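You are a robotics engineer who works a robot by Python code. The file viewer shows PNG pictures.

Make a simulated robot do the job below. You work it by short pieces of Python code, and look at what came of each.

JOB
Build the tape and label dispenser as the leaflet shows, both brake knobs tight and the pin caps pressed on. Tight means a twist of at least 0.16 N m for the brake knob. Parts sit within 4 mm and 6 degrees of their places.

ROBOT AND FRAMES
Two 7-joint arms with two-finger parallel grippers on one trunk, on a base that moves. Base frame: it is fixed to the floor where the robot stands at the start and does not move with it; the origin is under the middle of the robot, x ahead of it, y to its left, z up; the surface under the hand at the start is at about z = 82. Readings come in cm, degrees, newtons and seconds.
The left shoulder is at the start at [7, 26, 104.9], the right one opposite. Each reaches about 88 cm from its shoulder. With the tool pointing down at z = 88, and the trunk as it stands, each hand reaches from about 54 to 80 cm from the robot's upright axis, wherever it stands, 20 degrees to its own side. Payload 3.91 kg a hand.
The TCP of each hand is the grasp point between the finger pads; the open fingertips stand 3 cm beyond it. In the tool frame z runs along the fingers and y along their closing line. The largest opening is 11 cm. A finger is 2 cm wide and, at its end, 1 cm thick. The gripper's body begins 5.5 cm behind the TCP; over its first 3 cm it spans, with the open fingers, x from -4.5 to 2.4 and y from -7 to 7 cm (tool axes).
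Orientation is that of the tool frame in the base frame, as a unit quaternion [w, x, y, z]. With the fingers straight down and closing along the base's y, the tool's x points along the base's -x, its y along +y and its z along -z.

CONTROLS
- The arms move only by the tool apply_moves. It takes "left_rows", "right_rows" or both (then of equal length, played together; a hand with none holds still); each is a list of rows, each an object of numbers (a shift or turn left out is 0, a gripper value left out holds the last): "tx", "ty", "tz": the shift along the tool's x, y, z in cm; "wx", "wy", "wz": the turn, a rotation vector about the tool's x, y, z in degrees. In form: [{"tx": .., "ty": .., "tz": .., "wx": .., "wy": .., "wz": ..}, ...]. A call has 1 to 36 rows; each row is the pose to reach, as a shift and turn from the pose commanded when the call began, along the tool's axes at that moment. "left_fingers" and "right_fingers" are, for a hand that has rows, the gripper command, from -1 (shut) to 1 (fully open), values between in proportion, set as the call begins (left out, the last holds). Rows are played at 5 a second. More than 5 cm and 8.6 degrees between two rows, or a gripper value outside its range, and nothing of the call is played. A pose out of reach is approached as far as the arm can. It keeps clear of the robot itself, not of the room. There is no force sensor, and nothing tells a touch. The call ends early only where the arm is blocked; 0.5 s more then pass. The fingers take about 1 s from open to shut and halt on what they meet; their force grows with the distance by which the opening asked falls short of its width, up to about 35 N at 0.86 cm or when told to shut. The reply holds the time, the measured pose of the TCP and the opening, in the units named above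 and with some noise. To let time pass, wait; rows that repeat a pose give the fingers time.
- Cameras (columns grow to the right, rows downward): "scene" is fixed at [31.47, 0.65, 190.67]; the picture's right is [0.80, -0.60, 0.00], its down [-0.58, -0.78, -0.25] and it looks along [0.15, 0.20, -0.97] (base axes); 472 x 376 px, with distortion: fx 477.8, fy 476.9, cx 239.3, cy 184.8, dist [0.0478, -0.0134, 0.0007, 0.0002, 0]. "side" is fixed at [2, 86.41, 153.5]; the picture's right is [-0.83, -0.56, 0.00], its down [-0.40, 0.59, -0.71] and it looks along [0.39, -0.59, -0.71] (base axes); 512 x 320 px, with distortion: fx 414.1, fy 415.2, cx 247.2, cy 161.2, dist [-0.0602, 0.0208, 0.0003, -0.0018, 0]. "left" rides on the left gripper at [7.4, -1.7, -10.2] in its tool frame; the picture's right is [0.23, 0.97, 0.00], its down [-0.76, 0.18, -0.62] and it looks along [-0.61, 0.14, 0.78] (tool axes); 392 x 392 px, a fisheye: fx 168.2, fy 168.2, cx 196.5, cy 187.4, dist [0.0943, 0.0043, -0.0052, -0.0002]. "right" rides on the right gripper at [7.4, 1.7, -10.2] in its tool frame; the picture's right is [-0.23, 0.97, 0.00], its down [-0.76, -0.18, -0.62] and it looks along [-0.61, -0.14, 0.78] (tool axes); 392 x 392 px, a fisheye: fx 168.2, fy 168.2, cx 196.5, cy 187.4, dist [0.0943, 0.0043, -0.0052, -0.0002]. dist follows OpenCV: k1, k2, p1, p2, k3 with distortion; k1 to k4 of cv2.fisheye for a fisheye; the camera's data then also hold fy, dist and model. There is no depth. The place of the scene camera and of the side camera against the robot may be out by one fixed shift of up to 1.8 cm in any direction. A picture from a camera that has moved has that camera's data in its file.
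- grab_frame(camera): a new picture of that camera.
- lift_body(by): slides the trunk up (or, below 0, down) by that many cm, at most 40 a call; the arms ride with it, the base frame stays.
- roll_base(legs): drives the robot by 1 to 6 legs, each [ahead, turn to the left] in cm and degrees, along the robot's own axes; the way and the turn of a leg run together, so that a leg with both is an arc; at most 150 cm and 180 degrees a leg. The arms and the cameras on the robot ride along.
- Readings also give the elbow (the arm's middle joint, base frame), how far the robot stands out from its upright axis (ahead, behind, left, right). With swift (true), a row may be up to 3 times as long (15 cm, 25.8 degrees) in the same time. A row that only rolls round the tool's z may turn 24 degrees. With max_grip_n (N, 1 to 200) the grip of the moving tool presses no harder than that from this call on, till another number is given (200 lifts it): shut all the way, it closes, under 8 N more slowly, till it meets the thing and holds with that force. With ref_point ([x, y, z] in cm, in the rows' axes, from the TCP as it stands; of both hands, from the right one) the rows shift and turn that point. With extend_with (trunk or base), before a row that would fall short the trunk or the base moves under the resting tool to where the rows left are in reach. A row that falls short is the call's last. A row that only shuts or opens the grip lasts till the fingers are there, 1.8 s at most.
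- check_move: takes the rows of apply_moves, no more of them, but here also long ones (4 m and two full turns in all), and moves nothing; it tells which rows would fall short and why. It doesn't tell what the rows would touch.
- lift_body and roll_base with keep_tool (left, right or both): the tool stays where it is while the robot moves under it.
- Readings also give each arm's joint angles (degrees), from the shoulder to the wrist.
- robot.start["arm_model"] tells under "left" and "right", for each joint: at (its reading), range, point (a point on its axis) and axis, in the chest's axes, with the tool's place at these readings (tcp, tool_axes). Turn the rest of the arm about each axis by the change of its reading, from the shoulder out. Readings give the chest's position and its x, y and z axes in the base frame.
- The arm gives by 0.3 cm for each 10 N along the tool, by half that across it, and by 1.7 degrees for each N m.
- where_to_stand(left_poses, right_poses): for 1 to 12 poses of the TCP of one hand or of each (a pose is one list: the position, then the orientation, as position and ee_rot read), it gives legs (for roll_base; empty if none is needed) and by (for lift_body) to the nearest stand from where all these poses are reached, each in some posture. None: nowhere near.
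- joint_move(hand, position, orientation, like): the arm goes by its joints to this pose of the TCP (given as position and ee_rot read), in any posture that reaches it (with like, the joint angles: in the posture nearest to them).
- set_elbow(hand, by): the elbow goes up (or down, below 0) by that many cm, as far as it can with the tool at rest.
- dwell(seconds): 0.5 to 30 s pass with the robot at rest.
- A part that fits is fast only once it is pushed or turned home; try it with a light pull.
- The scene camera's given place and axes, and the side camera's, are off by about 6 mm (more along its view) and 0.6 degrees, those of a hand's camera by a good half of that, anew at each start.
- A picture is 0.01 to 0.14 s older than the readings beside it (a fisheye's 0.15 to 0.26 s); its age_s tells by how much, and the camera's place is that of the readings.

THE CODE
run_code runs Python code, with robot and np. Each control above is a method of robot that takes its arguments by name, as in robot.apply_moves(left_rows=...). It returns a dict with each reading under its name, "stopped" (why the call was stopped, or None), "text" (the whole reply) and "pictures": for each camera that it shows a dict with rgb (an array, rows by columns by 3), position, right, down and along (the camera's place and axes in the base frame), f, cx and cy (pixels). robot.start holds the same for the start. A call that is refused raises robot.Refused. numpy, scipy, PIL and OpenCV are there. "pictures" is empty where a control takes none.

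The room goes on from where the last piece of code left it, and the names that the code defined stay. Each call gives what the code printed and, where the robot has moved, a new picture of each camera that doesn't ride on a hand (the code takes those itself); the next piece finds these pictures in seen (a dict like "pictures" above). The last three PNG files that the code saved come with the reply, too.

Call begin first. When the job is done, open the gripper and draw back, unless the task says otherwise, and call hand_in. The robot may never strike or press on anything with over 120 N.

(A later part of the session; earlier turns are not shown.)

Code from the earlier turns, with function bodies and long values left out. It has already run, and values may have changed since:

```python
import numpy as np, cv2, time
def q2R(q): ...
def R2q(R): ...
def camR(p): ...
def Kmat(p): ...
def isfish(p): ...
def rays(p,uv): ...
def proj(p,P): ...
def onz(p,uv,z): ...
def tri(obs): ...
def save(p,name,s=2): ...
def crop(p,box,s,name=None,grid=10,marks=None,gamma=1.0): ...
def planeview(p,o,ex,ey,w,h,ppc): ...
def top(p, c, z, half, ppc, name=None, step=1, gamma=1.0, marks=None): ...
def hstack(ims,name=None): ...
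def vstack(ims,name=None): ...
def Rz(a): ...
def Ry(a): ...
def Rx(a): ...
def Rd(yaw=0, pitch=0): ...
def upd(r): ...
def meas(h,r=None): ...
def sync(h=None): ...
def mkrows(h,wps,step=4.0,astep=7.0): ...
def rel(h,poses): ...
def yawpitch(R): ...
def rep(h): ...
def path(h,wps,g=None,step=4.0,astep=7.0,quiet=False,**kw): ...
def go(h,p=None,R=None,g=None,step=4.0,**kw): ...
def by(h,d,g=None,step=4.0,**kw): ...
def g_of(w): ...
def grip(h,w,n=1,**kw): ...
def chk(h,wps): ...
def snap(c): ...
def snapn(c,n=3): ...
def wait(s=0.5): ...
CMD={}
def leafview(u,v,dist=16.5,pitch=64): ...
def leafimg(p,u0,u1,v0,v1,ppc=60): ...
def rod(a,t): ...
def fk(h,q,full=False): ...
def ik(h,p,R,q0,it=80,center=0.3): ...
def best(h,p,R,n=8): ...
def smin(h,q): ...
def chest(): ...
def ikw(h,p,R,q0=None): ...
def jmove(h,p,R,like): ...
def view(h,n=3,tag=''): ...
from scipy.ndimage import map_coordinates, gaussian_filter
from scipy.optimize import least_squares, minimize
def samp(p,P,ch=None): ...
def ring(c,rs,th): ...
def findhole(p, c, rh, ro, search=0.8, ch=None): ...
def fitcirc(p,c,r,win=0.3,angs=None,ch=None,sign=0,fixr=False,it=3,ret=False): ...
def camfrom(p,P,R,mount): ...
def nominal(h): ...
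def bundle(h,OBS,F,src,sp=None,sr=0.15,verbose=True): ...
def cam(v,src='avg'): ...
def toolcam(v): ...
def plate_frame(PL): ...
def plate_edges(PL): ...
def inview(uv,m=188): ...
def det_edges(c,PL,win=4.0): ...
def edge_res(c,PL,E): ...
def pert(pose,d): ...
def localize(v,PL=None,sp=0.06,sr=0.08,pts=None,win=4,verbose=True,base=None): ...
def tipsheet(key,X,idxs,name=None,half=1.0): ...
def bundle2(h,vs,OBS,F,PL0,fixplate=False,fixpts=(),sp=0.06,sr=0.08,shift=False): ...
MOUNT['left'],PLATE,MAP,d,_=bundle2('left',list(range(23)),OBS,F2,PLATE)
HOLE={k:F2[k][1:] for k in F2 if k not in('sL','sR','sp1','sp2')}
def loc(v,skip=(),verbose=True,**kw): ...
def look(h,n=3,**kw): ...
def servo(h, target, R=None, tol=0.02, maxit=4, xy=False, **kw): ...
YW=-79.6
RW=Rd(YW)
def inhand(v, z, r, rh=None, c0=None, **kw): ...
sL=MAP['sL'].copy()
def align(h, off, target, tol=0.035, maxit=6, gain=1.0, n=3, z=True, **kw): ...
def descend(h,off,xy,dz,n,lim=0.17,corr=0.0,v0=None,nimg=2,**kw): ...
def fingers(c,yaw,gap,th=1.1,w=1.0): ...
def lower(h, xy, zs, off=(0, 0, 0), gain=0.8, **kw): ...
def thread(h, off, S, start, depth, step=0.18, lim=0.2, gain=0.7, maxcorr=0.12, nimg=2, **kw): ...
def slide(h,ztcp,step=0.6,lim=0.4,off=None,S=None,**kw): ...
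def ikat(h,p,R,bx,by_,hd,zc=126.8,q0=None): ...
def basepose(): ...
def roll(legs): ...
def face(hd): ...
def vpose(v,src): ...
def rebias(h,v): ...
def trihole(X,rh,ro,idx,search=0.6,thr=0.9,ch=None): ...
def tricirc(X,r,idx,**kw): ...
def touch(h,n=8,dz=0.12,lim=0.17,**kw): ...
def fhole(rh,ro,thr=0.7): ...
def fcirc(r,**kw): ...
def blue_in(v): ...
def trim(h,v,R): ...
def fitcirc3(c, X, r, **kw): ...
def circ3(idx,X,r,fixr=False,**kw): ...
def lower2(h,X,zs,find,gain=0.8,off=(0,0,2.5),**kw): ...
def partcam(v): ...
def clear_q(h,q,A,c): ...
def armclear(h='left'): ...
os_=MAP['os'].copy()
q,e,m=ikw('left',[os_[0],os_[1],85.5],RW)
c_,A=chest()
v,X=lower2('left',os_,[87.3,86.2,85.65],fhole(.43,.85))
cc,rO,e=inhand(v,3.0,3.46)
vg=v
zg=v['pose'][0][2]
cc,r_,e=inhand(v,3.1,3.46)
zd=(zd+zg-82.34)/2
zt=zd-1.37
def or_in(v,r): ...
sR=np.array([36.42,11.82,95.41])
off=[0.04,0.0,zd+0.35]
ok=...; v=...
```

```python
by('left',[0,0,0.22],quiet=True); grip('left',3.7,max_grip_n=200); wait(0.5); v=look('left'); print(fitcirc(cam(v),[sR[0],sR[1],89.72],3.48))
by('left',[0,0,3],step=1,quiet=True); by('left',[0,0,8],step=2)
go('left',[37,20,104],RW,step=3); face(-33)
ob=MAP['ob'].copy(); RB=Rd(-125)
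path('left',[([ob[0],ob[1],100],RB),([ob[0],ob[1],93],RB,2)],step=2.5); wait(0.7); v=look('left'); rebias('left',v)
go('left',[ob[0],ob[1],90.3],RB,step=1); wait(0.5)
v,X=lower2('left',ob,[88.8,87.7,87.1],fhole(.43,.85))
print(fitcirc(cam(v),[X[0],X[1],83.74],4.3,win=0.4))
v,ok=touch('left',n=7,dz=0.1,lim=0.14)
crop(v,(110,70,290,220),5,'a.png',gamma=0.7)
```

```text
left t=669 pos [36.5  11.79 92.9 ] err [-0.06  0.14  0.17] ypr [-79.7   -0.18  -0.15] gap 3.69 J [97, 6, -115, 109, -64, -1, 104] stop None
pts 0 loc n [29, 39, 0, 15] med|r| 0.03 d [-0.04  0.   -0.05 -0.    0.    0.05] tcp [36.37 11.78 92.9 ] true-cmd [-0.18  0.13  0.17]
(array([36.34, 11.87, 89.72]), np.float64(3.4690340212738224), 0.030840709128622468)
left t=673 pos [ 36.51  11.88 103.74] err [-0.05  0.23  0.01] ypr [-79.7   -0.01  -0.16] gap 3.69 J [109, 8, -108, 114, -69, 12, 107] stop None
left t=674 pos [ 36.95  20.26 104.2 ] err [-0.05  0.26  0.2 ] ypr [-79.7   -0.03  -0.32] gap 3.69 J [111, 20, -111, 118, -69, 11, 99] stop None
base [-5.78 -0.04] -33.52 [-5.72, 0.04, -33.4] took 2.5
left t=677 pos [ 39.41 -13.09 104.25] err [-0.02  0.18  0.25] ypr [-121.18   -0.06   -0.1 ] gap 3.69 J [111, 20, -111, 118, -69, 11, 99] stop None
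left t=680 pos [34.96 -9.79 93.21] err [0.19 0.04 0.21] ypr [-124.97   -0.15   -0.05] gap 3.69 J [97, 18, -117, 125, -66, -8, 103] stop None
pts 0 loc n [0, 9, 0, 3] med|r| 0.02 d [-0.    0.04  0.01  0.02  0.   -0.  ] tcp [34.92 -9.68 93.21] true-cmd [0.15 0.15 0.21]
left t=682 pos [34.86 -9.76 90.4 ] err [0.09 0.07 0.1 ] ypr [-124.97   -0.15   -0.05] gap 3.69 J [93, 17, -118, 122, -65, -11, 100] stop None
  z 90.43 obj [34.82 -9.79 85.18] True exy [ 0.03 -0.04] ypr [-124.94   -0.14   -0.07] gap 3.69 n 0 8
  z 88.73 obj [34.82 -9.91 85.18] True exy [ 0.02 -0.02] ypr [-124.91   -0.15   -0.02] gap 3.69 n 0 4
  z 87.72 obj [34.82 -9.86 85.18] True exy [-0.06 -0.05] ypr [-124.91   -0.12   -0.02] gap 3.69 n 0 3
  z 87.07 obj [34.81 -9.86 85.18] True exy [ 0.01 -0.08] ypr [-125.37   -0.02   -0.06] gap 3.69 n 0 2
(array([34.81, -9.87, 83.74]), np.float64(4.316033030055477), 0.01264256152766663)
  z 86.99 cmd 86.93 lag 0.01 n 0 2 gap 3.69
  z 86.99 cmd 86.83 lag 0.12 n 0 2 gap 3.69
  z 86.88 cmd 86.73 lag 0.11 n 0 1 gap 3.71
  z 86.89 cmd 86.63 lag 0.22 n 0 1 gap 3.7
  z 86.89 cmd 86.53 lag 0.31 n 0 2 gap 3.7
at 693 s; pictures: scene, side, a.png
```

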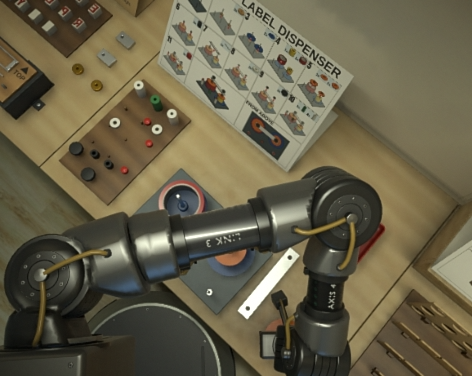

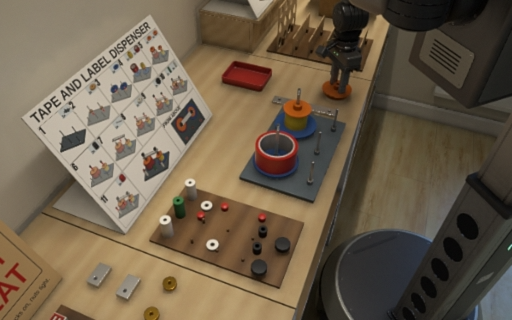

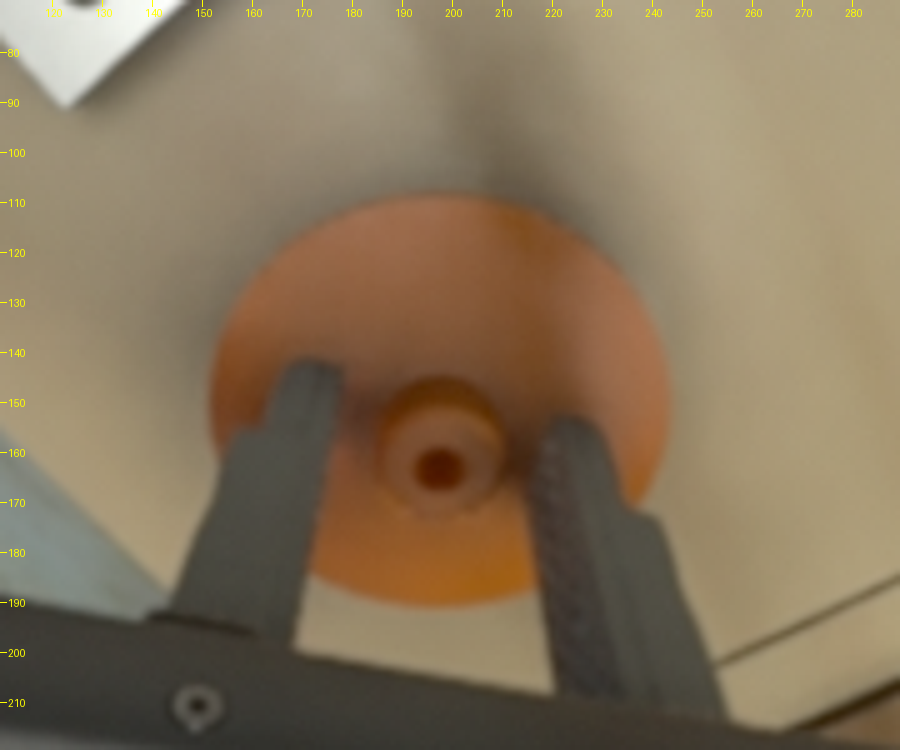

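```python
cc,rO,e=inhand(v,3.0,4.3); print(cc,rO,e, findhole(toolcam(v),[0,0,1.63],.43,.85,0.4))
by('left',[0,0,0.43],quiet=True); wait(0.5)
grip('left',0,max_grip_n=20); v=look('left'); vg=v; zg=v['pose'][0][2]
cc,r_,e=inhand(v,3.1,4.3); zd=(3.1+10.7)*rO/r_-10.7; print('zd by radius',zd,'by pose',zg-83.89); zd=(zd+zg-83.89)/2; zt=zd-1.37
print(or_in(v,rO))
by('left',[0,0,3],step=0.7)
path('left',[([35,-9.8,105],None),([39,-10,105],Rd(-120))],step=2.5); face(15)
go('left',[sL[0],sL[1],103.5],RW,step=2); wait(1); v=look('left'); print(yawpitch(v['pose'][1])); rebias('left',v)
go('left',[sL[0],sL[1],101.8],RW,step=0.6); wait(0.7); v=look('left'); print(yawpitch(v['pose'][1]),or_in(v,rO))
hstack([crop(vg,(110,70,290,220),4,gamma=0.7),crop(v,(110,70,290,220),4,gamma=0.7)],'a.png')
```

```text
[0.11 0.02 3.  ] 4.270176663289057 0.010631708046173749 (array([0.1 , 0.03, 1.63]), 0.9431342482566833)
left t=696 pos [34.85 -9.87 87.17] err [0.08 0.05 0.21] ypr [-125.38   -0.15   -0.05] gap 2.22 J [89, 17, -120, 119, -64, -15, 97] stop None
pts 0 loc n [0, 2, 0, 1] med|r| 0.03 d [-0.01  0.05  0.03  0.02  0.01 -0.01] tcp [34.81 -9.89 87.14] true-cmd [0.04 0.03 0.19]
zd by radius 3.184223570825207 by pose 3.2522664064542965
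((array([ 0.08, -0.  ,  1.85]), 0.8702749013900757), (array([0.1 , 0.02, 3.22]), np.float64(4.28048229924801), 0.009582069890333056), (array([0.07, 0.02, 3.22]), 4.270176663289057, 0.00714076754751769))
left t=698 pos [34.75 -9.91 90.17] err [-0.02  0.01  0.21] ypr [-125.23    0.      0.  ] gap 2.22 J [93, 17, -119, 122, -65, -12, 100] stop None
left t=700 pos [ 38.95 -10.05 104.92] err [-0.05 -0.05 -0.08] ypr [-120.41    0.16    0.04] gap 2.22 J [112, 24, -110, 125, -70, 10, 102] stop None
base [-5.7   0.01] 14.12 [-5.15, 0.23, 14.2] took 3.0
left t=704 pos [ 31.85  26.33 104.86] err [ 0.    0.01 -0.14] ypr [-72.34   0.23  -0.12] gap 2.22 J [112, 24, -110, 125, -70, 10, 103] stop None
left t=705 pos [ 33.77  25.98 103.54] err [-0.06  0.03  0.04] ypr [-79.45   0.29  -0.35] gap 2.22 J [110, 22, -111, 120, -69, 10, 92] stop None
pts 0 loc n [17, 68, 42, 14] med|r| 0.05 d [ 0.04 -0.01  0.01 -0.03 -0.01  0.05] tcp [ 33.78  25.94 103.53] true-cmd [-0.05 -0.01  0.03]
[-79.44   0.31  -0.31]
left t=708 pos [ 33.91  25.97 101.66] err [ 0.08  0.02 -0.14] ypr [-79.61  -0.07   0.09] gap 2.22 J [108, 22, -112, 119, -69, 7, 92] stop None
pts 0 loc n [18, 66, 42, 0] med|r| 0.04 d [ 0.07  0.02  0.01  0.02 -0.04  0.09] tcp [ 33.96  25.99 101.77] true-cmd [ 0.13  0.04 -0.03]
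[-79.45  -0.07   0.1 ] ((array([0.14, 0.02, 1.85]), 0.822871208190918), (array([0.07, 0.01, 3.22]), np.float64(4.278316297008182), 0.013283987174099288), (array([0.04, 0.01, 3.22]), 4.270176663289057, 0.013633710598893956))
at 709 s; pictures: scene, side, a.png
```

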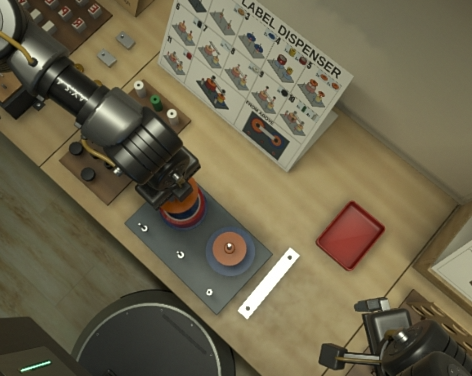

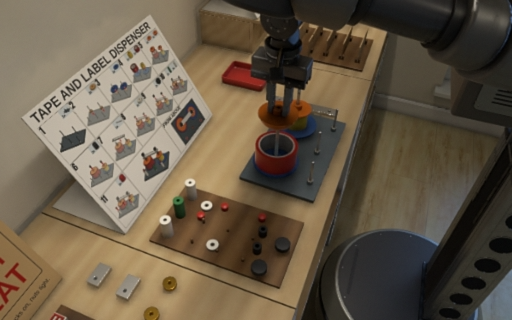

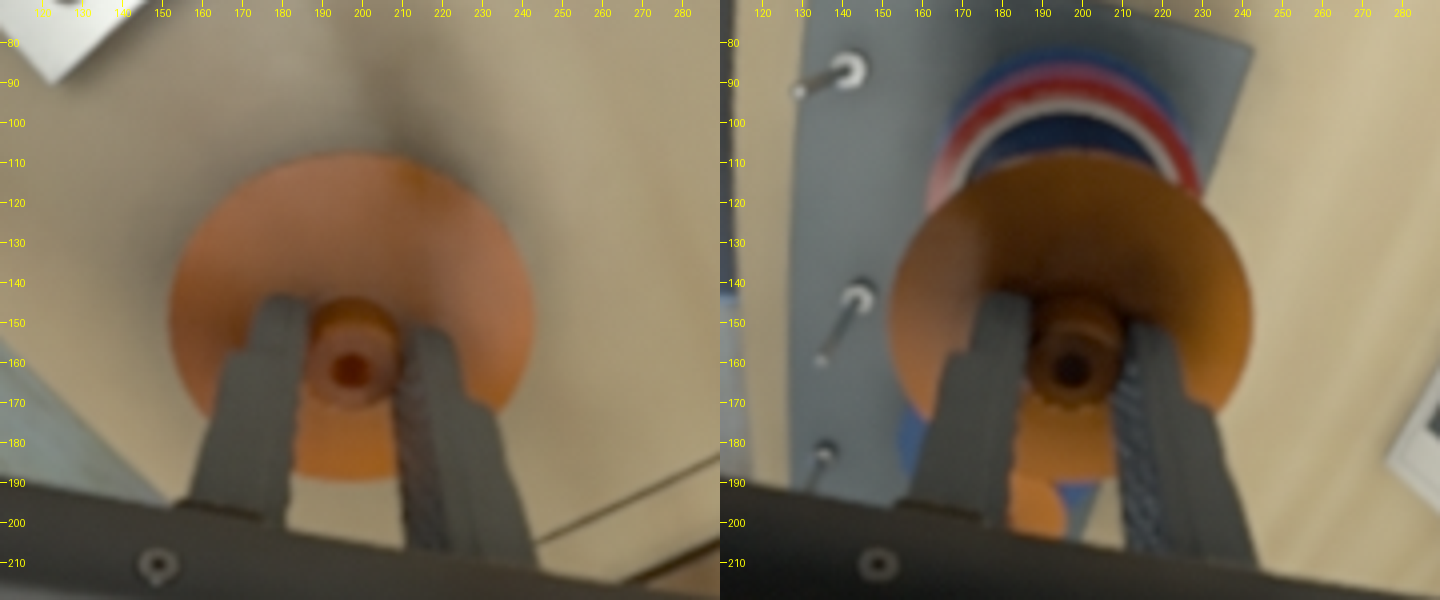

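```python
off=[0.08,0.01,zd+1.87]
v,ok=thread('left',off,sL,0.8,2.4)
if ok: v,ok=slide('left',89.43+off[2]+0.35,off=off,S=sL)
print('bottom',v['pose'][0][2]-off[2],or_in(v,rO)); crop(v,(110,70,290,220),5,'a.png',gamma=0.6)
```

```text
h 0.71 lag 0.00 exy [ 0.08 -0.01] ypr [-79.46  -0.08   0.14] gap 2.22 n 0 124
  h 0.53 lag 0.00 exy [ 0.02 -0.02] ypr [-79.45  -0.09   0.08] gap 2.22 n 0 125
  h 0.38 lag 0.03 exy [0.07 0.06] ypr [-79.46  -0.07   0.1 ] gap 2.22 n 0 123
  h 0.23 lag 0.06 exy [-0.03 -0.02] ypr [-79.44  -0.08   0.09] gap 2.22 n 0 123
  h 0.01 lag 0.00 exy [0.02 0.06] ypr [-79.43  -0.06   0.08] gap 2.22 n 0 124
  h -0.27 lag -0.10 exy [-0.01  0.05] ypr [-79.45  -0.05   0.09] gap 2.22 n 0 119
  h -0.40 lag -0.04 exy [-0.03  0.05] ypr [-79.44  -0.07   0.11] gap 2.22 n 0 121
  h -0.55 lag -0.01 exy [-0.06  0.04] ypr [-79.42  -0.06   0.11] gap 2.22 n 0 120
  h -0.72 lag 0.00 exy [-0.03 -0.01] ypr [-79.45  -0.07   0.11] gap 2.22 n 0 118
  h -0.88 lag 0.02 exy [ 0.02 -0.07] ypr [-79.44  -0.06   0.11] gap 2.22 n 0 116
  h -1.11 lag -0.03 exy [ 0.   -0.08] ypr [-79.43  -0.04   0.1 ] gap 2.22 n 0 117
  h -1.26 lag -0.00 exy [-0.02 -0.07] ypr [-79.46  -0.12   0.07] gap 2.22 n 0 113
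  h -1.43 lag 0.01 exy [0.02 0.03] ypr [-79.48  -0.09   0.09] gap 2.22 n 0 113
  h -1.59 lag 0.03 exy [0.   0.03] ypr [-79.46  -0.08   0.1 ] gap 2.22 n 0 113
  h -1.74 lag 0.06 exy [-0.02  0.03] ypr [-79.47  -0.09   0.07] gap 2.22 n 0 112
  h -1.87 lag 0.11 exy [-0.    0.04] ypr [-79.48  -0.1    0.18] gap 2.22 n 0 112
  h -2.08 lag 0.08 exy [0.02 0.05] ypr [-79.47  -0.1    0.09] gap 2.22 n 0 112
  h -2.23 lag 0.11 exy [-0.01 -0.04] ypr [-79.48  -0.07   0.07] gap 2.22 n 0 111
  h -2.38 lag 0.14 exy [0.03 0.03] ypr [-79.48  -0.08   0.09] gap 2.22 n 0 111
  tcp [33.9 25.9 97.5] lag -0.02 gap 2.22
  tcp [33.79 25.89 96.89] lag -0.03 gap 2.22
  tcp [33.78 25.9  96.2 ] lag -0.13 gap 2.22
  tcp [33.78 25.9  95.6 ] lag -0.12 gap 2.22
  tcp [33.79 25.9  94.99] lag -0.14 gap 2.22
  tcp [33.78 25.9  94.89] lag -0.12 gap 2.22
bottom 89.79751183010626 ((array([0.4 , 0.7 , 1.85]), 0.5770341753959656), (array([0.12, 0.01, 3.22]), np.float64(4.309842381379734), 0.03095543121200972), (array([0.01, 0.01, 3.22]), 4.270176663289057, 0.009874141669692804))
at 738 s; pictures: scene, side, a.png
```

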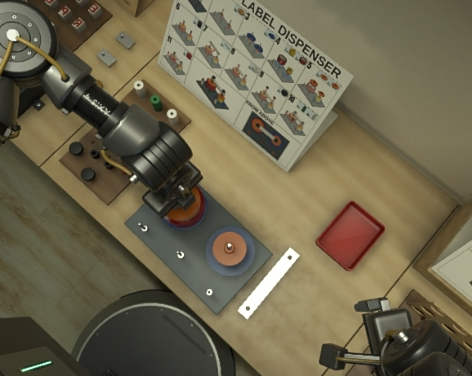

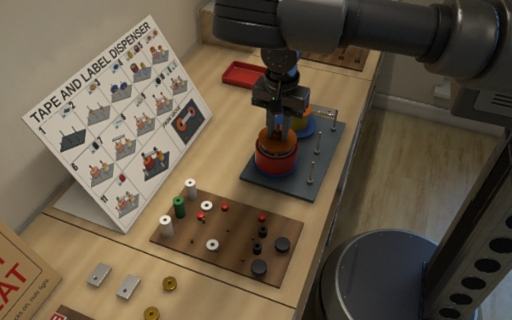

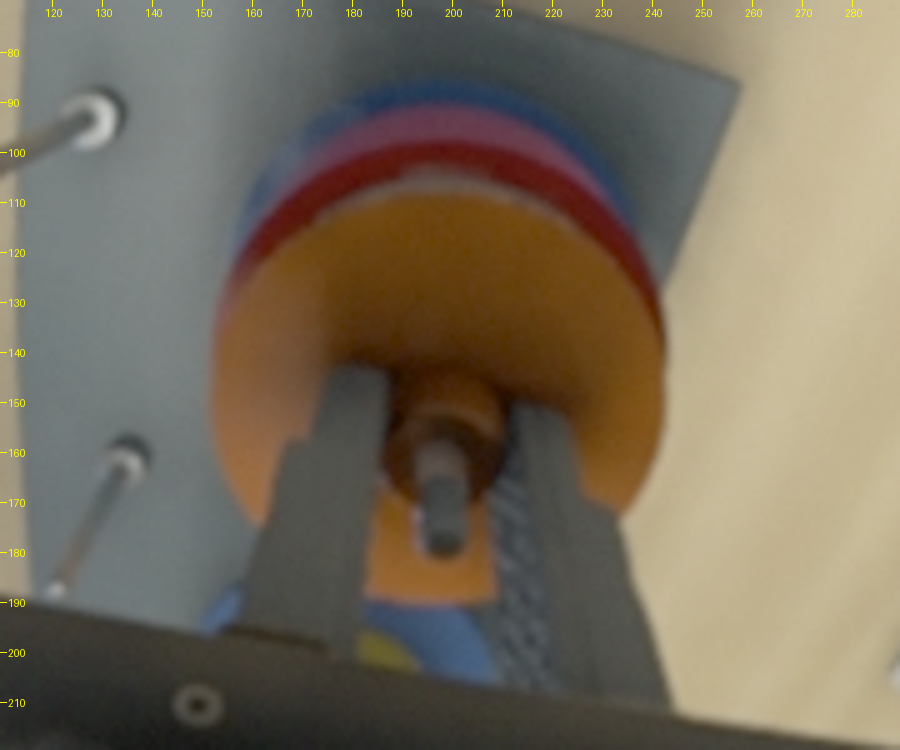

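```python
v,ok=thread('left',off,np.array([sL[0]-0.02,sL[1]-0.02,89.43]),0.8,1.35,step=0.18)
if ok: v,ok=touch('left',n=7,dz=0.1,lim=0.12)
print('disc top',v['pose'][0][2]-zd,or_in(v,rO)); crop(v,(110,70,290,220),5,'a.png',gamma=0.6)
```

```text
h 0.37 lag 0.00 exy [ 0.01 -0.04] ypr [-79.49   0.01   0.17] gap 2.22 n 0 105
  h 0.09 lag -0.10 exy [0.01 0.02] ypr [-79.47  -0.11   0.14] gap 2.22 n 0 103
  h -0.08 lag -0.04 exy [0.   0.04] ypr [-79.48  -0.16   0.21] gap 2.22 n 0 103
  h -0.24 lag 0.02 exy [-0.02  0.05] ypr [-79.5   -0.08   0.05] gap 2.22 n 0 103
  h -0.47 lag -0.04 exy [ 0.02 -0.01] ypr [-79.5   -0.04   0.2 ] gap 2.22 n 0 102
  h -0.58 lag 0.04 exy [ 0.03 -0.01] ypr [-79.45  -0.06   0.24] gap 2.22 n 0 103
  h -0.75 lag 0.04 exy [0.03 0.01] ypr [-79.47  -0.12   0.13] gap 2.22 n 0 102
  h -0.89 lag 0.08 exy [0.01 0.03] ypr [-79.51  -0.08   0.04] gap 2.22 n 0 103
  h -1.12 lag 0.03 exy [-0.06 -0.05] ypr [-79.49  -0.09   0.06] gap 2.22 n 0 101
  h -1.34 lag -0.01 exy [-0.02  0.02] ypr [-79.51  -0.06   0.07] gap 2.22 n 0 102
  z 93.15 cmd 93.25 lag 0.07 n 0 102 gap 2.22
  z 93.01 cmd 93.15 lag 0.03 n 0 100 gap 2.22
  z 92.89 cmd 93.05 lag 0.01 n 0 100 gap 2.22
  z 92.88 cmd 92.95 lag 0.10 n 0 101 gap 2.22
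  z 92.84 cmd 92.85 lag 0.16 n 0 100 gap 2.22
disc top 89.6210458548917 ((array([0.3 , 0.7 , 1.85]), 0.5829470157623291), (array([-0.03,  0.17,  3.22]), np.float64(4.464386898423931), 0.0316826815929776), (array([-0.17,  0.08,  3.22]), 4.270176663289057, 0.06491258292290691))
at 755 s; pictures: scene, side, a.png
```

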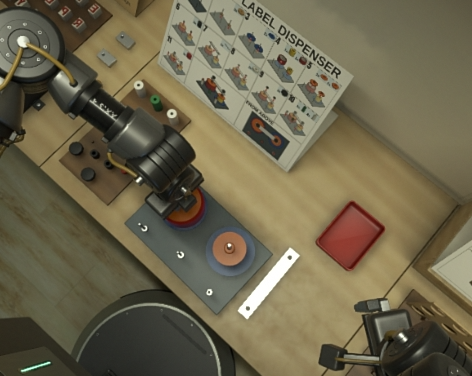

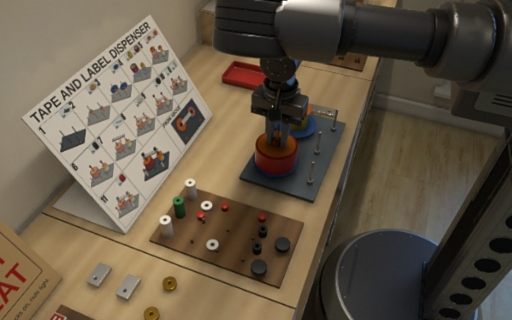

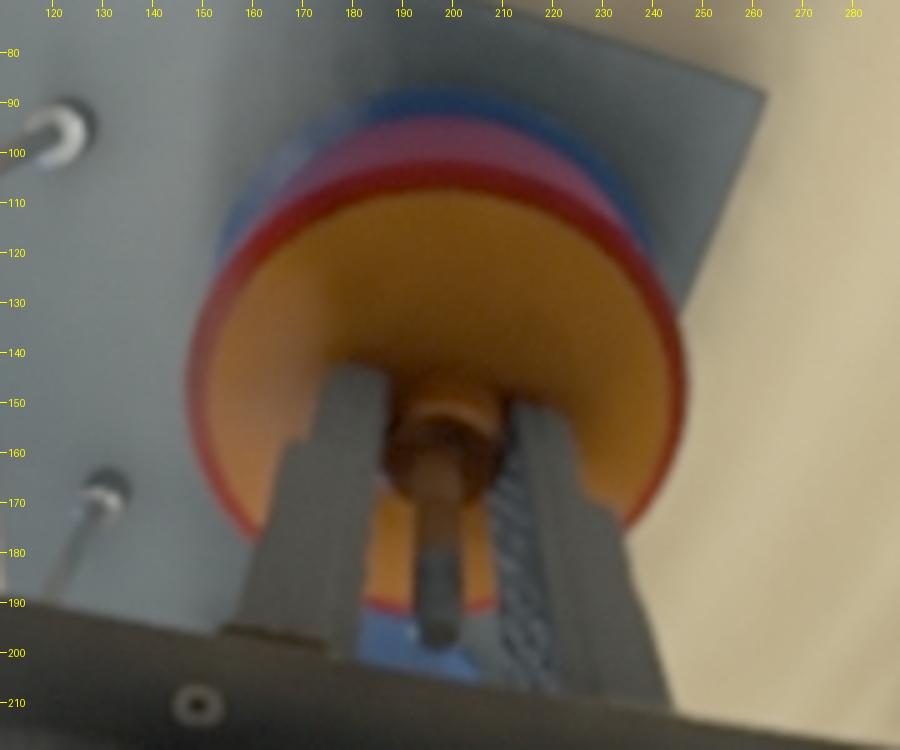

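```python
by('left',[0,0,0.12],quiet=True); grip('left',3.7,max_grip_n=200); wait(0.5)
by('left',[0,0,3],step=1,quiet=True); by('left',[0,0,6],step=2,g=g_of(2.9))
face(22)
s1=MAP['sp1'].copy(); s2=MAP['sp2'].copy()
path('left',[([s1[0],s1[1],100],RW),([s1[0],s1[1],92],RW,2)],step=2.5); wait(0.7); v=look('left'); rebias('left',v)
go('left',[s1[0],s1[1],89.5],RW,step=1); wait(0.5); v=look('left'); c=cam(v)
for s in (s1,s2): print(findhole(c,s,.43,.7,.5),fitcirc(c,s,0.8,win=0.2))
top(c,(24,47),84.77,7,60,'a.png',gamma=0.55,marks=fingers(s1,YW,2.9)+fingers(s2,YW,2.9))
```

```text
left t=756 pos [33.76 26.07 92.83] err [-0.04  0.19 -0.14] ypr [-79.54   0.     0.  ] gap 3.69 J [98, 20, -117, 115, -65, -4, 88] stop None
left t=758 pos [ 33.94  25.95 101.8 ] err [ 0.14  0.07 -0.17] ypr [-79.54   0.09   0.07] gap 2.92 J [108, 22, -112, 119, -69, 7, 92] stop None
base [-5.75  0.05] 22.1 [-5.59, 0.13, 22.0] took 1.7
left t=761 pos [ 29.93  31.19 101.96] err [ 0.16  0.1  -0.01] ypr [-71.45   0.09   0.07] gap 2.92 J [108, 22, -112, 119, -69, 7, 92] stop None
left t=764 pos [24.67 48.28 91.93] err [ 0.32 -0.03 -0.07] ypr [-79.54  -0.18  -0.15] gap 2.92 J [99, 45, -123, 112, -63, -3, 52] stop None
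pts 4 loc n [0, 0, 0, 0] med|r| -1.00 d [ 0.04  0.01 -0.03 -0.02  0.01  0.01] tcp [24.65 48.29 91.87] true-cmd [ 0.3  -0.02 -0.13]
left t=767 pos [24.41 48.32 89.49] err [ 0.06  0.01 -0.01] ypr [-79.45   0.34   0.13] gap 2.92 J [96, 45, -124, 110, -60, -6, 51] stop None
pts 4 loc n [0, 0, 0, 0] med|r| -1.00 d [ 0.   -0.01 -0.04 -0.    0.02 -0.02] tcp [24.39 48.3  89.45] true-cmd [ 0.04 -0.01 -0.05]
(array([24.33, 48.34, 84.76]), 0.9854855537414551) (array([24.36, 48.32, 84.76]), np.float64(0.8828356755947108), 0.006944137620069568)
(array([25.55, 44.35, 84.77]), 0.9921625852584839) (array([25.55, 44.36, 84.77]), np.float64(0.8986092026080019), 0.008811019550504007)
at 768 s; pictures: scene, side, a.png
```

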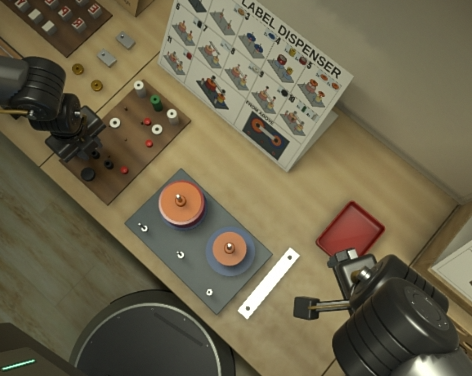

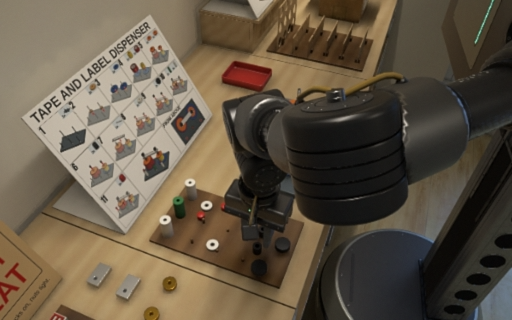

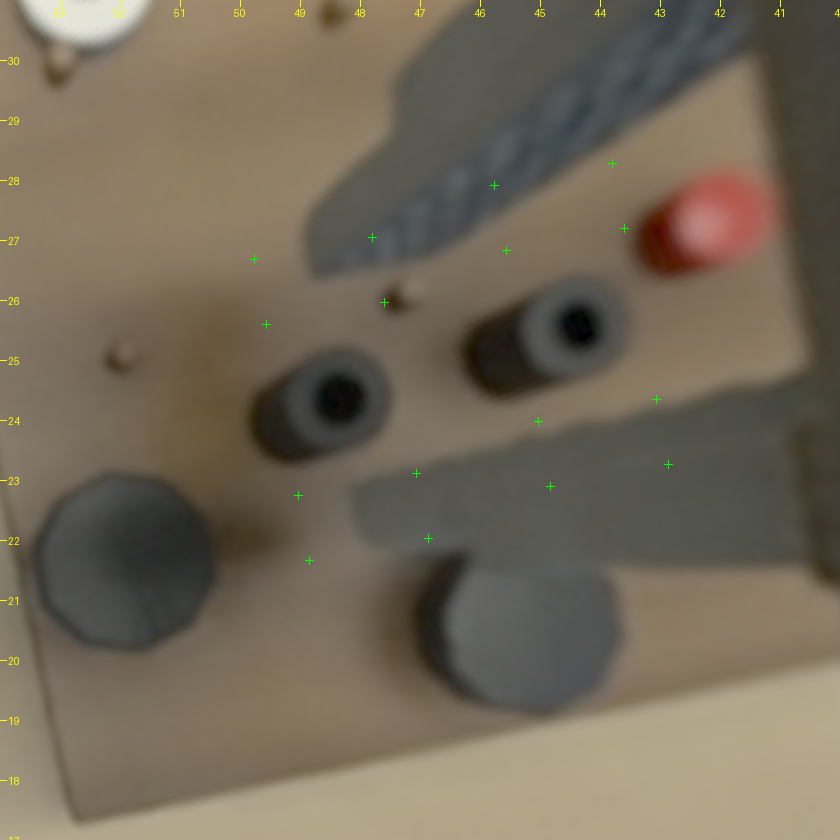

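```python
def pickcyl(X,find,zs,force=15,off=(0,0,2.2)):
    v,X=lower2('left',X,zs,find,off=off)
    grip('left',0,max_grip_n=force); v=look('left'); return v
def sp_in(v): return findhole(toolcam(v),[0,0,zt],.43,.7,0.4), inhand(v,zt,0.89,win=0.2)
vg=pickcyl([24.35,48.33,84.77],fhole(.43,.7),[88.2,87.1,86.3]); zt=vg['pose'][0][2]-84.77; print(zt,sp_in(vg))
by('left',[0,0,3],step=0.7); v=look('left'); print(sp_in(v))
path('left',[([24.4,48.3,101],None),([sL[0],sL[1],102],RW)],step=2.5); wait(0.7); v=look('left'); print(yawpitch(v['pose'][1])); trim('left',v,RW)
by('left',[0,0,-1.7],step=0.6); wait(0.7); v=look('left'); print(yawpitch(v['pose'][1]),sp_in(v))
hstack([crop(vg,(150,110,250,200),7,gamma=0.55),crop(v,(150,110,250,200),7,gamma=0.55)],'a.png')
```

```text
z 89.45 obj [24.33 48.34 84.77] True exy [-0.07  0.05] ypr [-79.49   0.32   0.15] gap 2.92 n 4 0
  z 88.29 obj [24.34 48.31 84.77] True exy [ 0.03 -0.03] ypr [-79.5    0.31   0.08] gap 2.92 n 4 0
  z 87.13 obj [24.34 48.31 84.77] True exy [ 0.1  -0.05] ypr [-79.49   0.3    0.11] gap 2.92 n 2 0
  z 86.25 obj [24.38 48.27 84.77] True exy [-0.02 -0.03] ypr [-79.5    0.34   0.13] gap 2.92 n 2 0
left t=775 pos [24.37 48.26 86.13] err [-0.03 -0.03 -0.09] ypr [-79.45   0.34   0.13] gap 1.7 J [92, 44, -124, 107, -57, -8, 49] stop None
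pts 2 loc n [0, 0, 0, 0] med|r| -1.00 d [ 0.03 -0.03 -0.02 -0.01  0.02 -0.01] tcp [24.36 48.28 86.24] true-cmd [-0.05 -0.01  0.02]
1.4748914162867521 ((array([-0.1 ,  0.04,  1.47]), 0.8126313090324402), (array([0.01, 0.06, 1.47]), np.float64(0.857911464246646), 0.025118008903610434))
left t=777 pos [24.2  48.26 89.19] err [-0.2  -0.03 -0.03] ypr [-79.45   0.34   0.13] gap 1.7 J [95, 45, -123, 110, -60, -6, 50] stop None
pts 4 loc n [0, 0, 0, 0] med|r| -1.00 d [ 0.04  0.05  0.   -0.01 -0.    0.02] tcp [24.25 48.31 89.15] true-cmd [-0.15  0.02 -0.07]
((array([-0.09,  0.05,  1.47]), 0.7553433179855347), (array([0.01, 0.08, 1.47]), np.float64(0.8542639627662024), 0.031662348794258444))
left t=781 pos [ 33.58  25.87 102.2 ] err [-0.25 -0.08  0.2 ] ypr [-79.45   0.34   0.13] gap 1.7 J [106, 13, -108, 111, -71, 9, 86] stop None
pts 0 loc n [16, 67, 42, 0] med|r| 0.05 d [ 0.06 -0.03  0.03 -0.01 -0.03  0.03] tcp [ 33.66  25.75 102.26] true-cmd [-0.16 -0.21  0.26]
[-79.42   0.32   0.09]
left t=784 pos [ 33.68  25.97 100.42] err [-0.15  0.02  0.12] ypr [-79.54  -0.4    0.12] gap 1.7 J [104, 12, -110, 110, -70, 7, 85] stop None
pts 0 loc n [16, 62, 42, 0] med|r| 0.06 d [ 0.05 -0.01 -0.02 -0.   -0.03  0.07] tcp [ 33.76  25.96 100.44] true-cmd [-0.07  0.    0.14]
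[-79.42  -0.34   0.14] ((array([-0.09,  0.01,  1.47]), 0.7024149894714355), (array([0.05, 0.06, 1.47]), np.float64(0.8948176742079739), 0.02281063908480463))
at 785 s; pictures: scene, side, a.png
```

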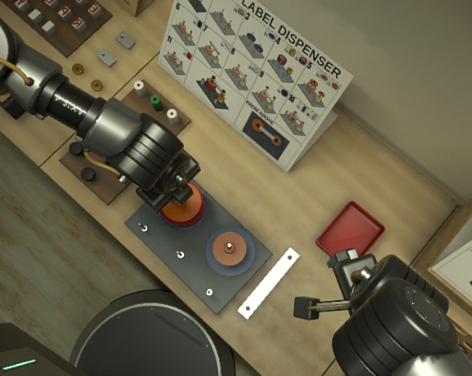

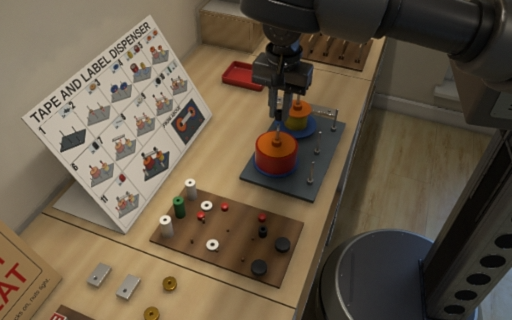

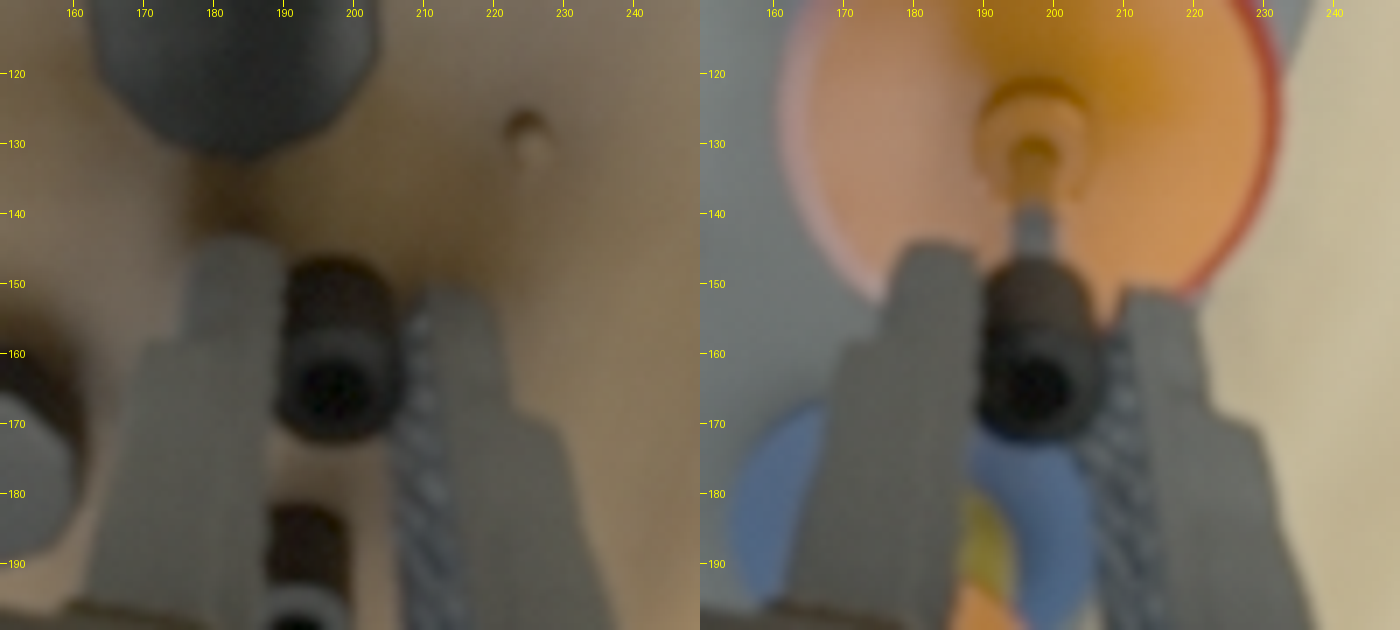

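```python
def rim(v,z,r,side,c0=(0,0),span=45,win=0.3):
    # x position of a cylinder's centre from one silhouette arc; side=+1 near the camera, -1 far
    tc=toolcam(v); angs=np.arange(-span,span+1,3)+(0 if side>0 else 180)-14
    th=np.radians(angs); rs=r+np.linspace(-win,win,41); c=np.array([c0[0],c0[1],z],float)
    for it in range(2):
        P=ring(c,rs,th); G=np.sqrt(sum(np.gradient(gaussian_filter(samp(tc,P,e),(2,0),mode='nearest'),axis=0)**2 for e in np.eye(3)))
        W=np.clip(G-0.6*G.max(0),0,None); re=(W*rs[:,None]).sum(0)/W.sum(0); pts=c[:2]+re[:,None]*np.c_[np.cos(th),np.sin(th)]
        s=least_squares(lambda x:np.linalg.norm(pts-[x[0],c0[1]],axis=1)-r,[c[0]],loss='cauchy',f_scale=0.02); c[0]=s.x[0]
    return round(float(c[0]),3)
go('left',None,Rd(YW,0.4)); wait(0.5); v=look('left'); print(yawpitch(v['pose'][1]))
for w in (vg,v): print(rim(w,zt+2,0.9,1),rim(w,zt,0.9,-1),inhand(w,zt,0.44,win=0.18))
```

```text
left t=786 pos [ 33.85  25.89 100.49] err [ 0.02 -0.06  0.19] ypr [-80.02   0.25   0.06] gap 1.7 J [104, 13, -110, 110, -70, 8, 84] stop None
pts 0 loc n [15, 63, 42, 0] med|r| 0.05 d [ 0.    0.01  0.02  0.01 -0.    0.07] tcp [ 33.73  25.9  100.51] true-cmd [-0.1  -0.05  0.21]
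[-79.91   0.29   0.08]
-0.028 0.048 (array([-0.  ,  0.01,  1.47]), np.float64(0.466592515575779), 0.013971850099525035)
-0.03 0.044 (array([-0.08, -0.1 ,  1.47]), np.float64(0.5950100495572097), 0.021924840910360455)
at 787 s; pictures: scene, side
```

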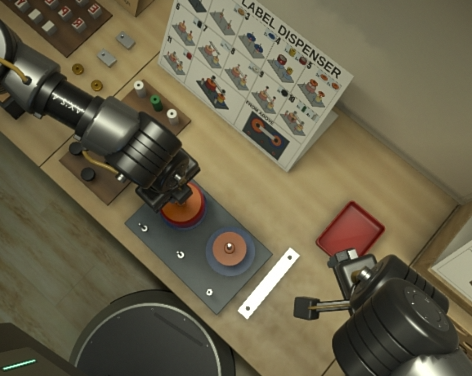

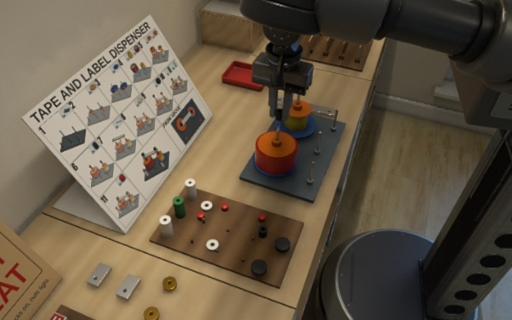

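```python
off=[0.0,0.02,zt+1.98]
v,ok=thread('left',off,sL,0.8,2.4)
if ok: v,ok=slide('left',91.05+off[2]+0.25,off=off,S=sL)
if ok: v,ok=touch('left',n=7,dz=0.1,lim=0.12)
print('bottom',v['pose'][0][2]-off[2],rim(v,zt+2,0.9,1),rim(v,zt,0.9,-1)); crop(v,(130,90,270,210),6,'a.png',gamma=0.6)
```

```text
h 0.69 lag 0.00 exy [-0.05 -0.02] ypr [-79.93   0.29   0.07] gap 1.7 n 0 116
  h 0.48 lag -0.03 exy [ 0.02 -0.08] ypr [-79.93   0.29   0.11] gap 1.71 n 0 114
  h 0.34 lag 0.02 exy [0.06 0.01] ypr [-79.98   0.26   0.09] gap 1.71 n 0 113
  h 0.23 lag 0.08 exy [-0.1 -0. ] ypr [-79.95   0.27   0.1 ] gap 1.71 n 0 113
  h 0.19 lag 0.04 exy [-0.02  0.01] ypr [-79.94   0.29   0.08] gap 1.71 n 0 113
  h -0.05 lag -0.03 exy [ 0.02 -0.04] ypr [-79.96   0.28   0.1 ] gap 1.71 n 0 112
  h -0.18 lag 0.02 exy [0.06 0.05] ypr [-79.97   0.25   0.11] gap 1.71 n 0 112
  h -0.29 lag 0.10 exy [ 0.02 -0.04] ypr [-79.98   0.37   0.11] gap 1.71 n 0 113
  h -0.41 lag 0.16 exy [ 0.01 -0.06] ypr [-79.95   0.29   0.09] gap 1.71 n 0 112
  h -0.73 lag 0.02 exy [0.07 0.05] ypr [-79.96   0.26   0.14] gap 1.71 n 0 112
  h -0.85 lag 0.07 exy [0.02 0.03] ypr [-79.96   0.3    0.12] gap 1.71 n 0 112
  h -1.02 lag 0.09 exy [-0.03  0.03] ypr [-79.94   0.27   0.1 ] gap 1.71 n 0 110
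  h -1.21 lag 0.08 exy [-0.01 -0.02] ypr [-79.94   0.28   0.09] gap 1.71 n 0 111
  h -1.34 lag 0.12 exy [ 0.02 -0.06] ypr [-79.94   0.33   0.12] gap 1.71 n 0 110
  h -1.56 lag 0.09 exy [-0.01  0.08] ypr [-79.92   0.29   0.15] gap 1.71 n 0 110
  h -1.69 lag 0.14 exy [0.04 0.02] ypr [-79.94   0.33   0.1 ] gap 1.71 n 0 108
  h -1.89 lag 0.11 exy [0.03 0.02] ypr [-79.95   0.32   0.14] gap 1.71 n 0 109
  h -2.06 lag 0.13 exy [-0.01  0.02] ypr [-79.95   0.27   0.1 ] gap 1.71 n 0 109
  h -2.27 lag 0.09 exy [ 0.03 -0.01] ypr [-79.96   0.28   0.12] gap 1.71 n 0 108
  h -2.43 lag 0.07 exy [ 0.04 -0.01] ypr [-79.95   0.34   0.21] gap 1.71 n 0 108
  tcp [33.76 25.97 95.81] lag -0.02 gap 1.71
  tcp [33.87 25.91 95.23] lag 0.00 gap 1.71
  tcp [33.81 25.94 94.66] lag -0.10 gap 1.71
  z 94.55 cmd 94.49 lag -0.01 n 0 105 gap 1.71
  z 94.51 cmd 94.39 lag 0.05 n 0 104 gap 1.71
  z 94.51 cmd 94.29 lag 0.16 n 0 104 gap 1.71
bottom 91.05568764224608 0.044 -0.002
at 817 s; pictures: scene, side, a.png
```

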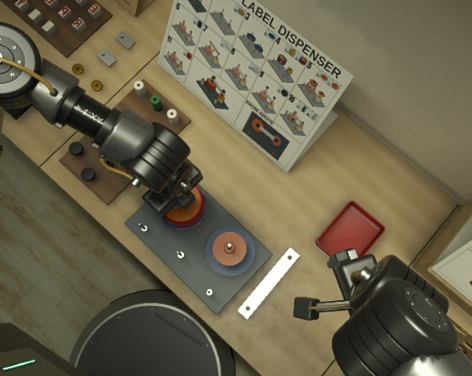

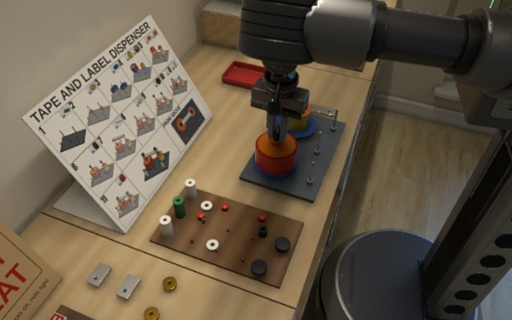

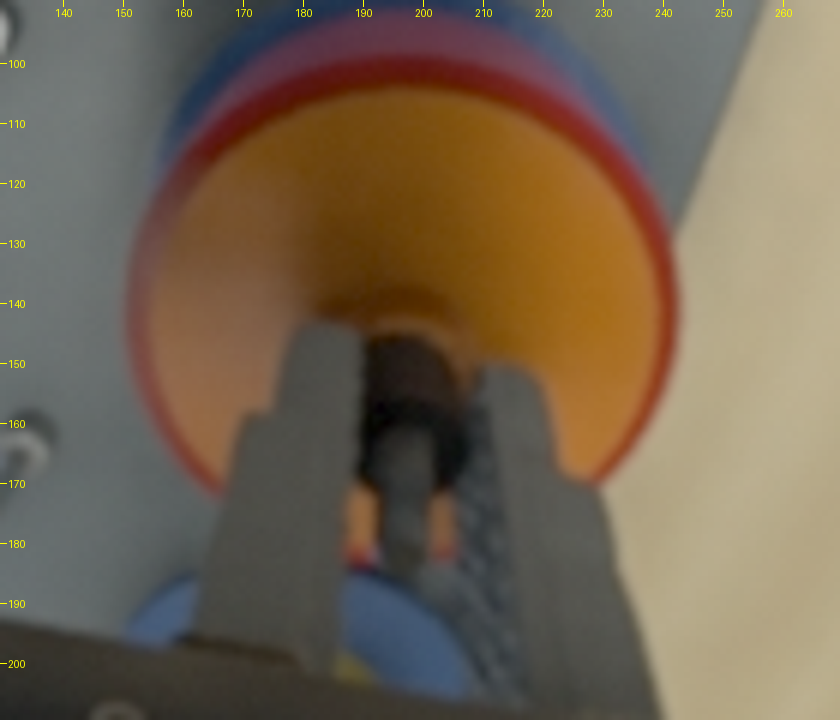

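```python
def release(w,up=0.12,lift=7):
    by('left',[0,0,up],quiet=True); grip('left',w,max_grip_n=200,quiet=True); wait(0.5)
    by('left',[0,0,3],step=1,quiet=True); by('left',[0,0,lift-3],step=2,quiet=True)
release(2.9)
path('left',[([s2[0],s2[1],100],Rd(YW,0.15)),([s2[0],s2[1],92],None,2)],step=2.5); wait(0.7); v=look('left'); CMD['left']=(v['pose'][0].copy(),CMD['left'][1])
go('left',[s2[0],s2[1],89.5],step=1); wait(0.5)
vg=pickcyl([25.56,44.34,84.77],fhole(.43,.7),[88.2,87.1,86.3]); zt=vg['pose'][0][2]-84.77; print(zt,rim(vg,zt+2,0.9,1),rim(vg,zt,0.9,-1),inhand(vg,zt,0.44,win=0.18))
by('left',[0,0,3],step=0.7)
path('left',[([25.6,44.3,102],None),([31,29,102],Rd(-70,0.15))],step=2.5); face(10)
go('left',[sR[0],sR[1],102],Rd(YW,0.15),step=2.5); wait(0.7); v=look('left'); print(yawpitch(v['pose'][1]))
by('left',[0,0,-1.7],step=0.6); wait(0.7); v=look('left'); print(yawpitch(v['pose'][1]),rim(v,zt+2,0.9,1),rim(v,zt,0.9,-1))
hstack([crop(vg,(150,110,250,200),7,gamma=0.55),crop(v,(150,110,250,200),7,gamma=0.55)],'a.png')
```

```text
left t=824 pos [25.5  44.48 92.13] err [-0.09  0.17  0.13] ypr [-79.54   0.01   0.16] gap 2.89 J [98, 41, -120, 115, -64, -5, 60] stop None
pts 5 loc n [0, 0, 0, 0] med|r| -1.00 d [ 0.06 -0.02  0.02 -0.01 -0.02 -0.01] tcp [25.49 44.47 92.22] true-cmd [-0.1   0.16  0.22]
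left t=826 pos [25.52 44.27 89.51] err [-0.07 -0.04  0.01] ypr [-79.45  -0.06   0.25] gap 2.89 J [94, 40, -121, 113, -63, -8, 58] stop None
  z 89.51 obj [25.55 44.33 84.77] True exy [0.05 0.1 ] ypr [-79.53  -0.04   0.24] gap 2.89 n 4 0
  z 88.27 obj [25.56 44.32 84.77] True exy [ 0.07 -0.06] ypr [-79.54  -0.05   0.28] gap 2.89 n 3 0
  z 87.06 obj [25.58 44.27 84.77] True exy [ 0.03 -0.  ] ypr [-79.53  -0.04   0.25] gap 2.89 n 3 0
  z 86.28 obj [25.57 44.26 84.77] True exy [-0.1   0.06] ypr [-79.52  -0.01   0.22] gap 2.89 n 3 0
left t=833 pos [25.68 44.25 86.31] err [-0.03 -0.09  0.05] ypr [-79.45  -0.06   0.25] gap 1.71 J [90, 39, -121, 109, -60, -10, 56] stop None
pts 3 loc n [0, 0, 0, 0] med|r| -1.00 d [ 0.03 -0.02 -0.03  0.01  0.03 -0.04] tcp [25.69 44.22 86.27] true-cmd [-0.02 -0.12  0.01]
1.5024733238121115 0.088 0.158 (array([0.12, 0.02, 1.5 ]), np.float64(0.46252688488839083), 0.008181667663593017)
left t=835 pos [25.63 44.35 89.22] err [-0.08  0.01 -0.04] ypr [-79.45  -0.06   0.25] gap 1.7 J [93, 40, -121, 112, -62, -8, 57] stop None
left t=838 pos [ 30.79  28.9  101.84] err [-0.21 -0.1  -0.16] ypr [-70.21  -0.13   0.19] gap 1.7 J [105, 19, -108, 118, -72, 7, 95] stop None
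base [-5.74 -0.01] 10.24 [-5.85, -0.01, 10.0] took 1.9
left t=841 pos [ 35.98  20.77 101.94] err [-0.16 -0.07 -0.06] ypr [-81.97  -0.06   0.25] gap 1.7 J [105, 19, -108, 118, -72, 7, 95] stop None
left t=842 pos [ 36.12  11.81 101.92] err [-0.3  -0.01 -0.08] ypr [-79.77   0.12   0.4 ] gap 1.7 J [107, 5, -108, 112, -68, 9, 106] stop None
pts 0 loc n [39, 50, 0, 23] med|r| 0.04 d [-0.   -0.05  0.09 -0.02  0.01  0.07] tcp [ 36.1   11.74 101.96] true-cmd [-0.32 -0.08 -0.04]
[-79.72   0.11   0.37]
left t=844 pos [ 36.19  11.77 100.21] err [-0.23 -0.05 -0.09] ypr [-79.86   0.12   0.4 ] gap 1.7 J [105, 5, -110, 111, -68, 7, 106] stop None
pts 0 loc n [38, 48, 0, 22] med|r| 0.04 d [ 0.05 -0.02  0.03 -0.01 -0.03  0.07] tcp [ 36.17  11.76 100.16] true-cmd [-0.25 -0.06 -0.14]
[-79.73   0.08   0.38] 0.068 0.183
at 845 s; pictures: scene, side, a.png
```

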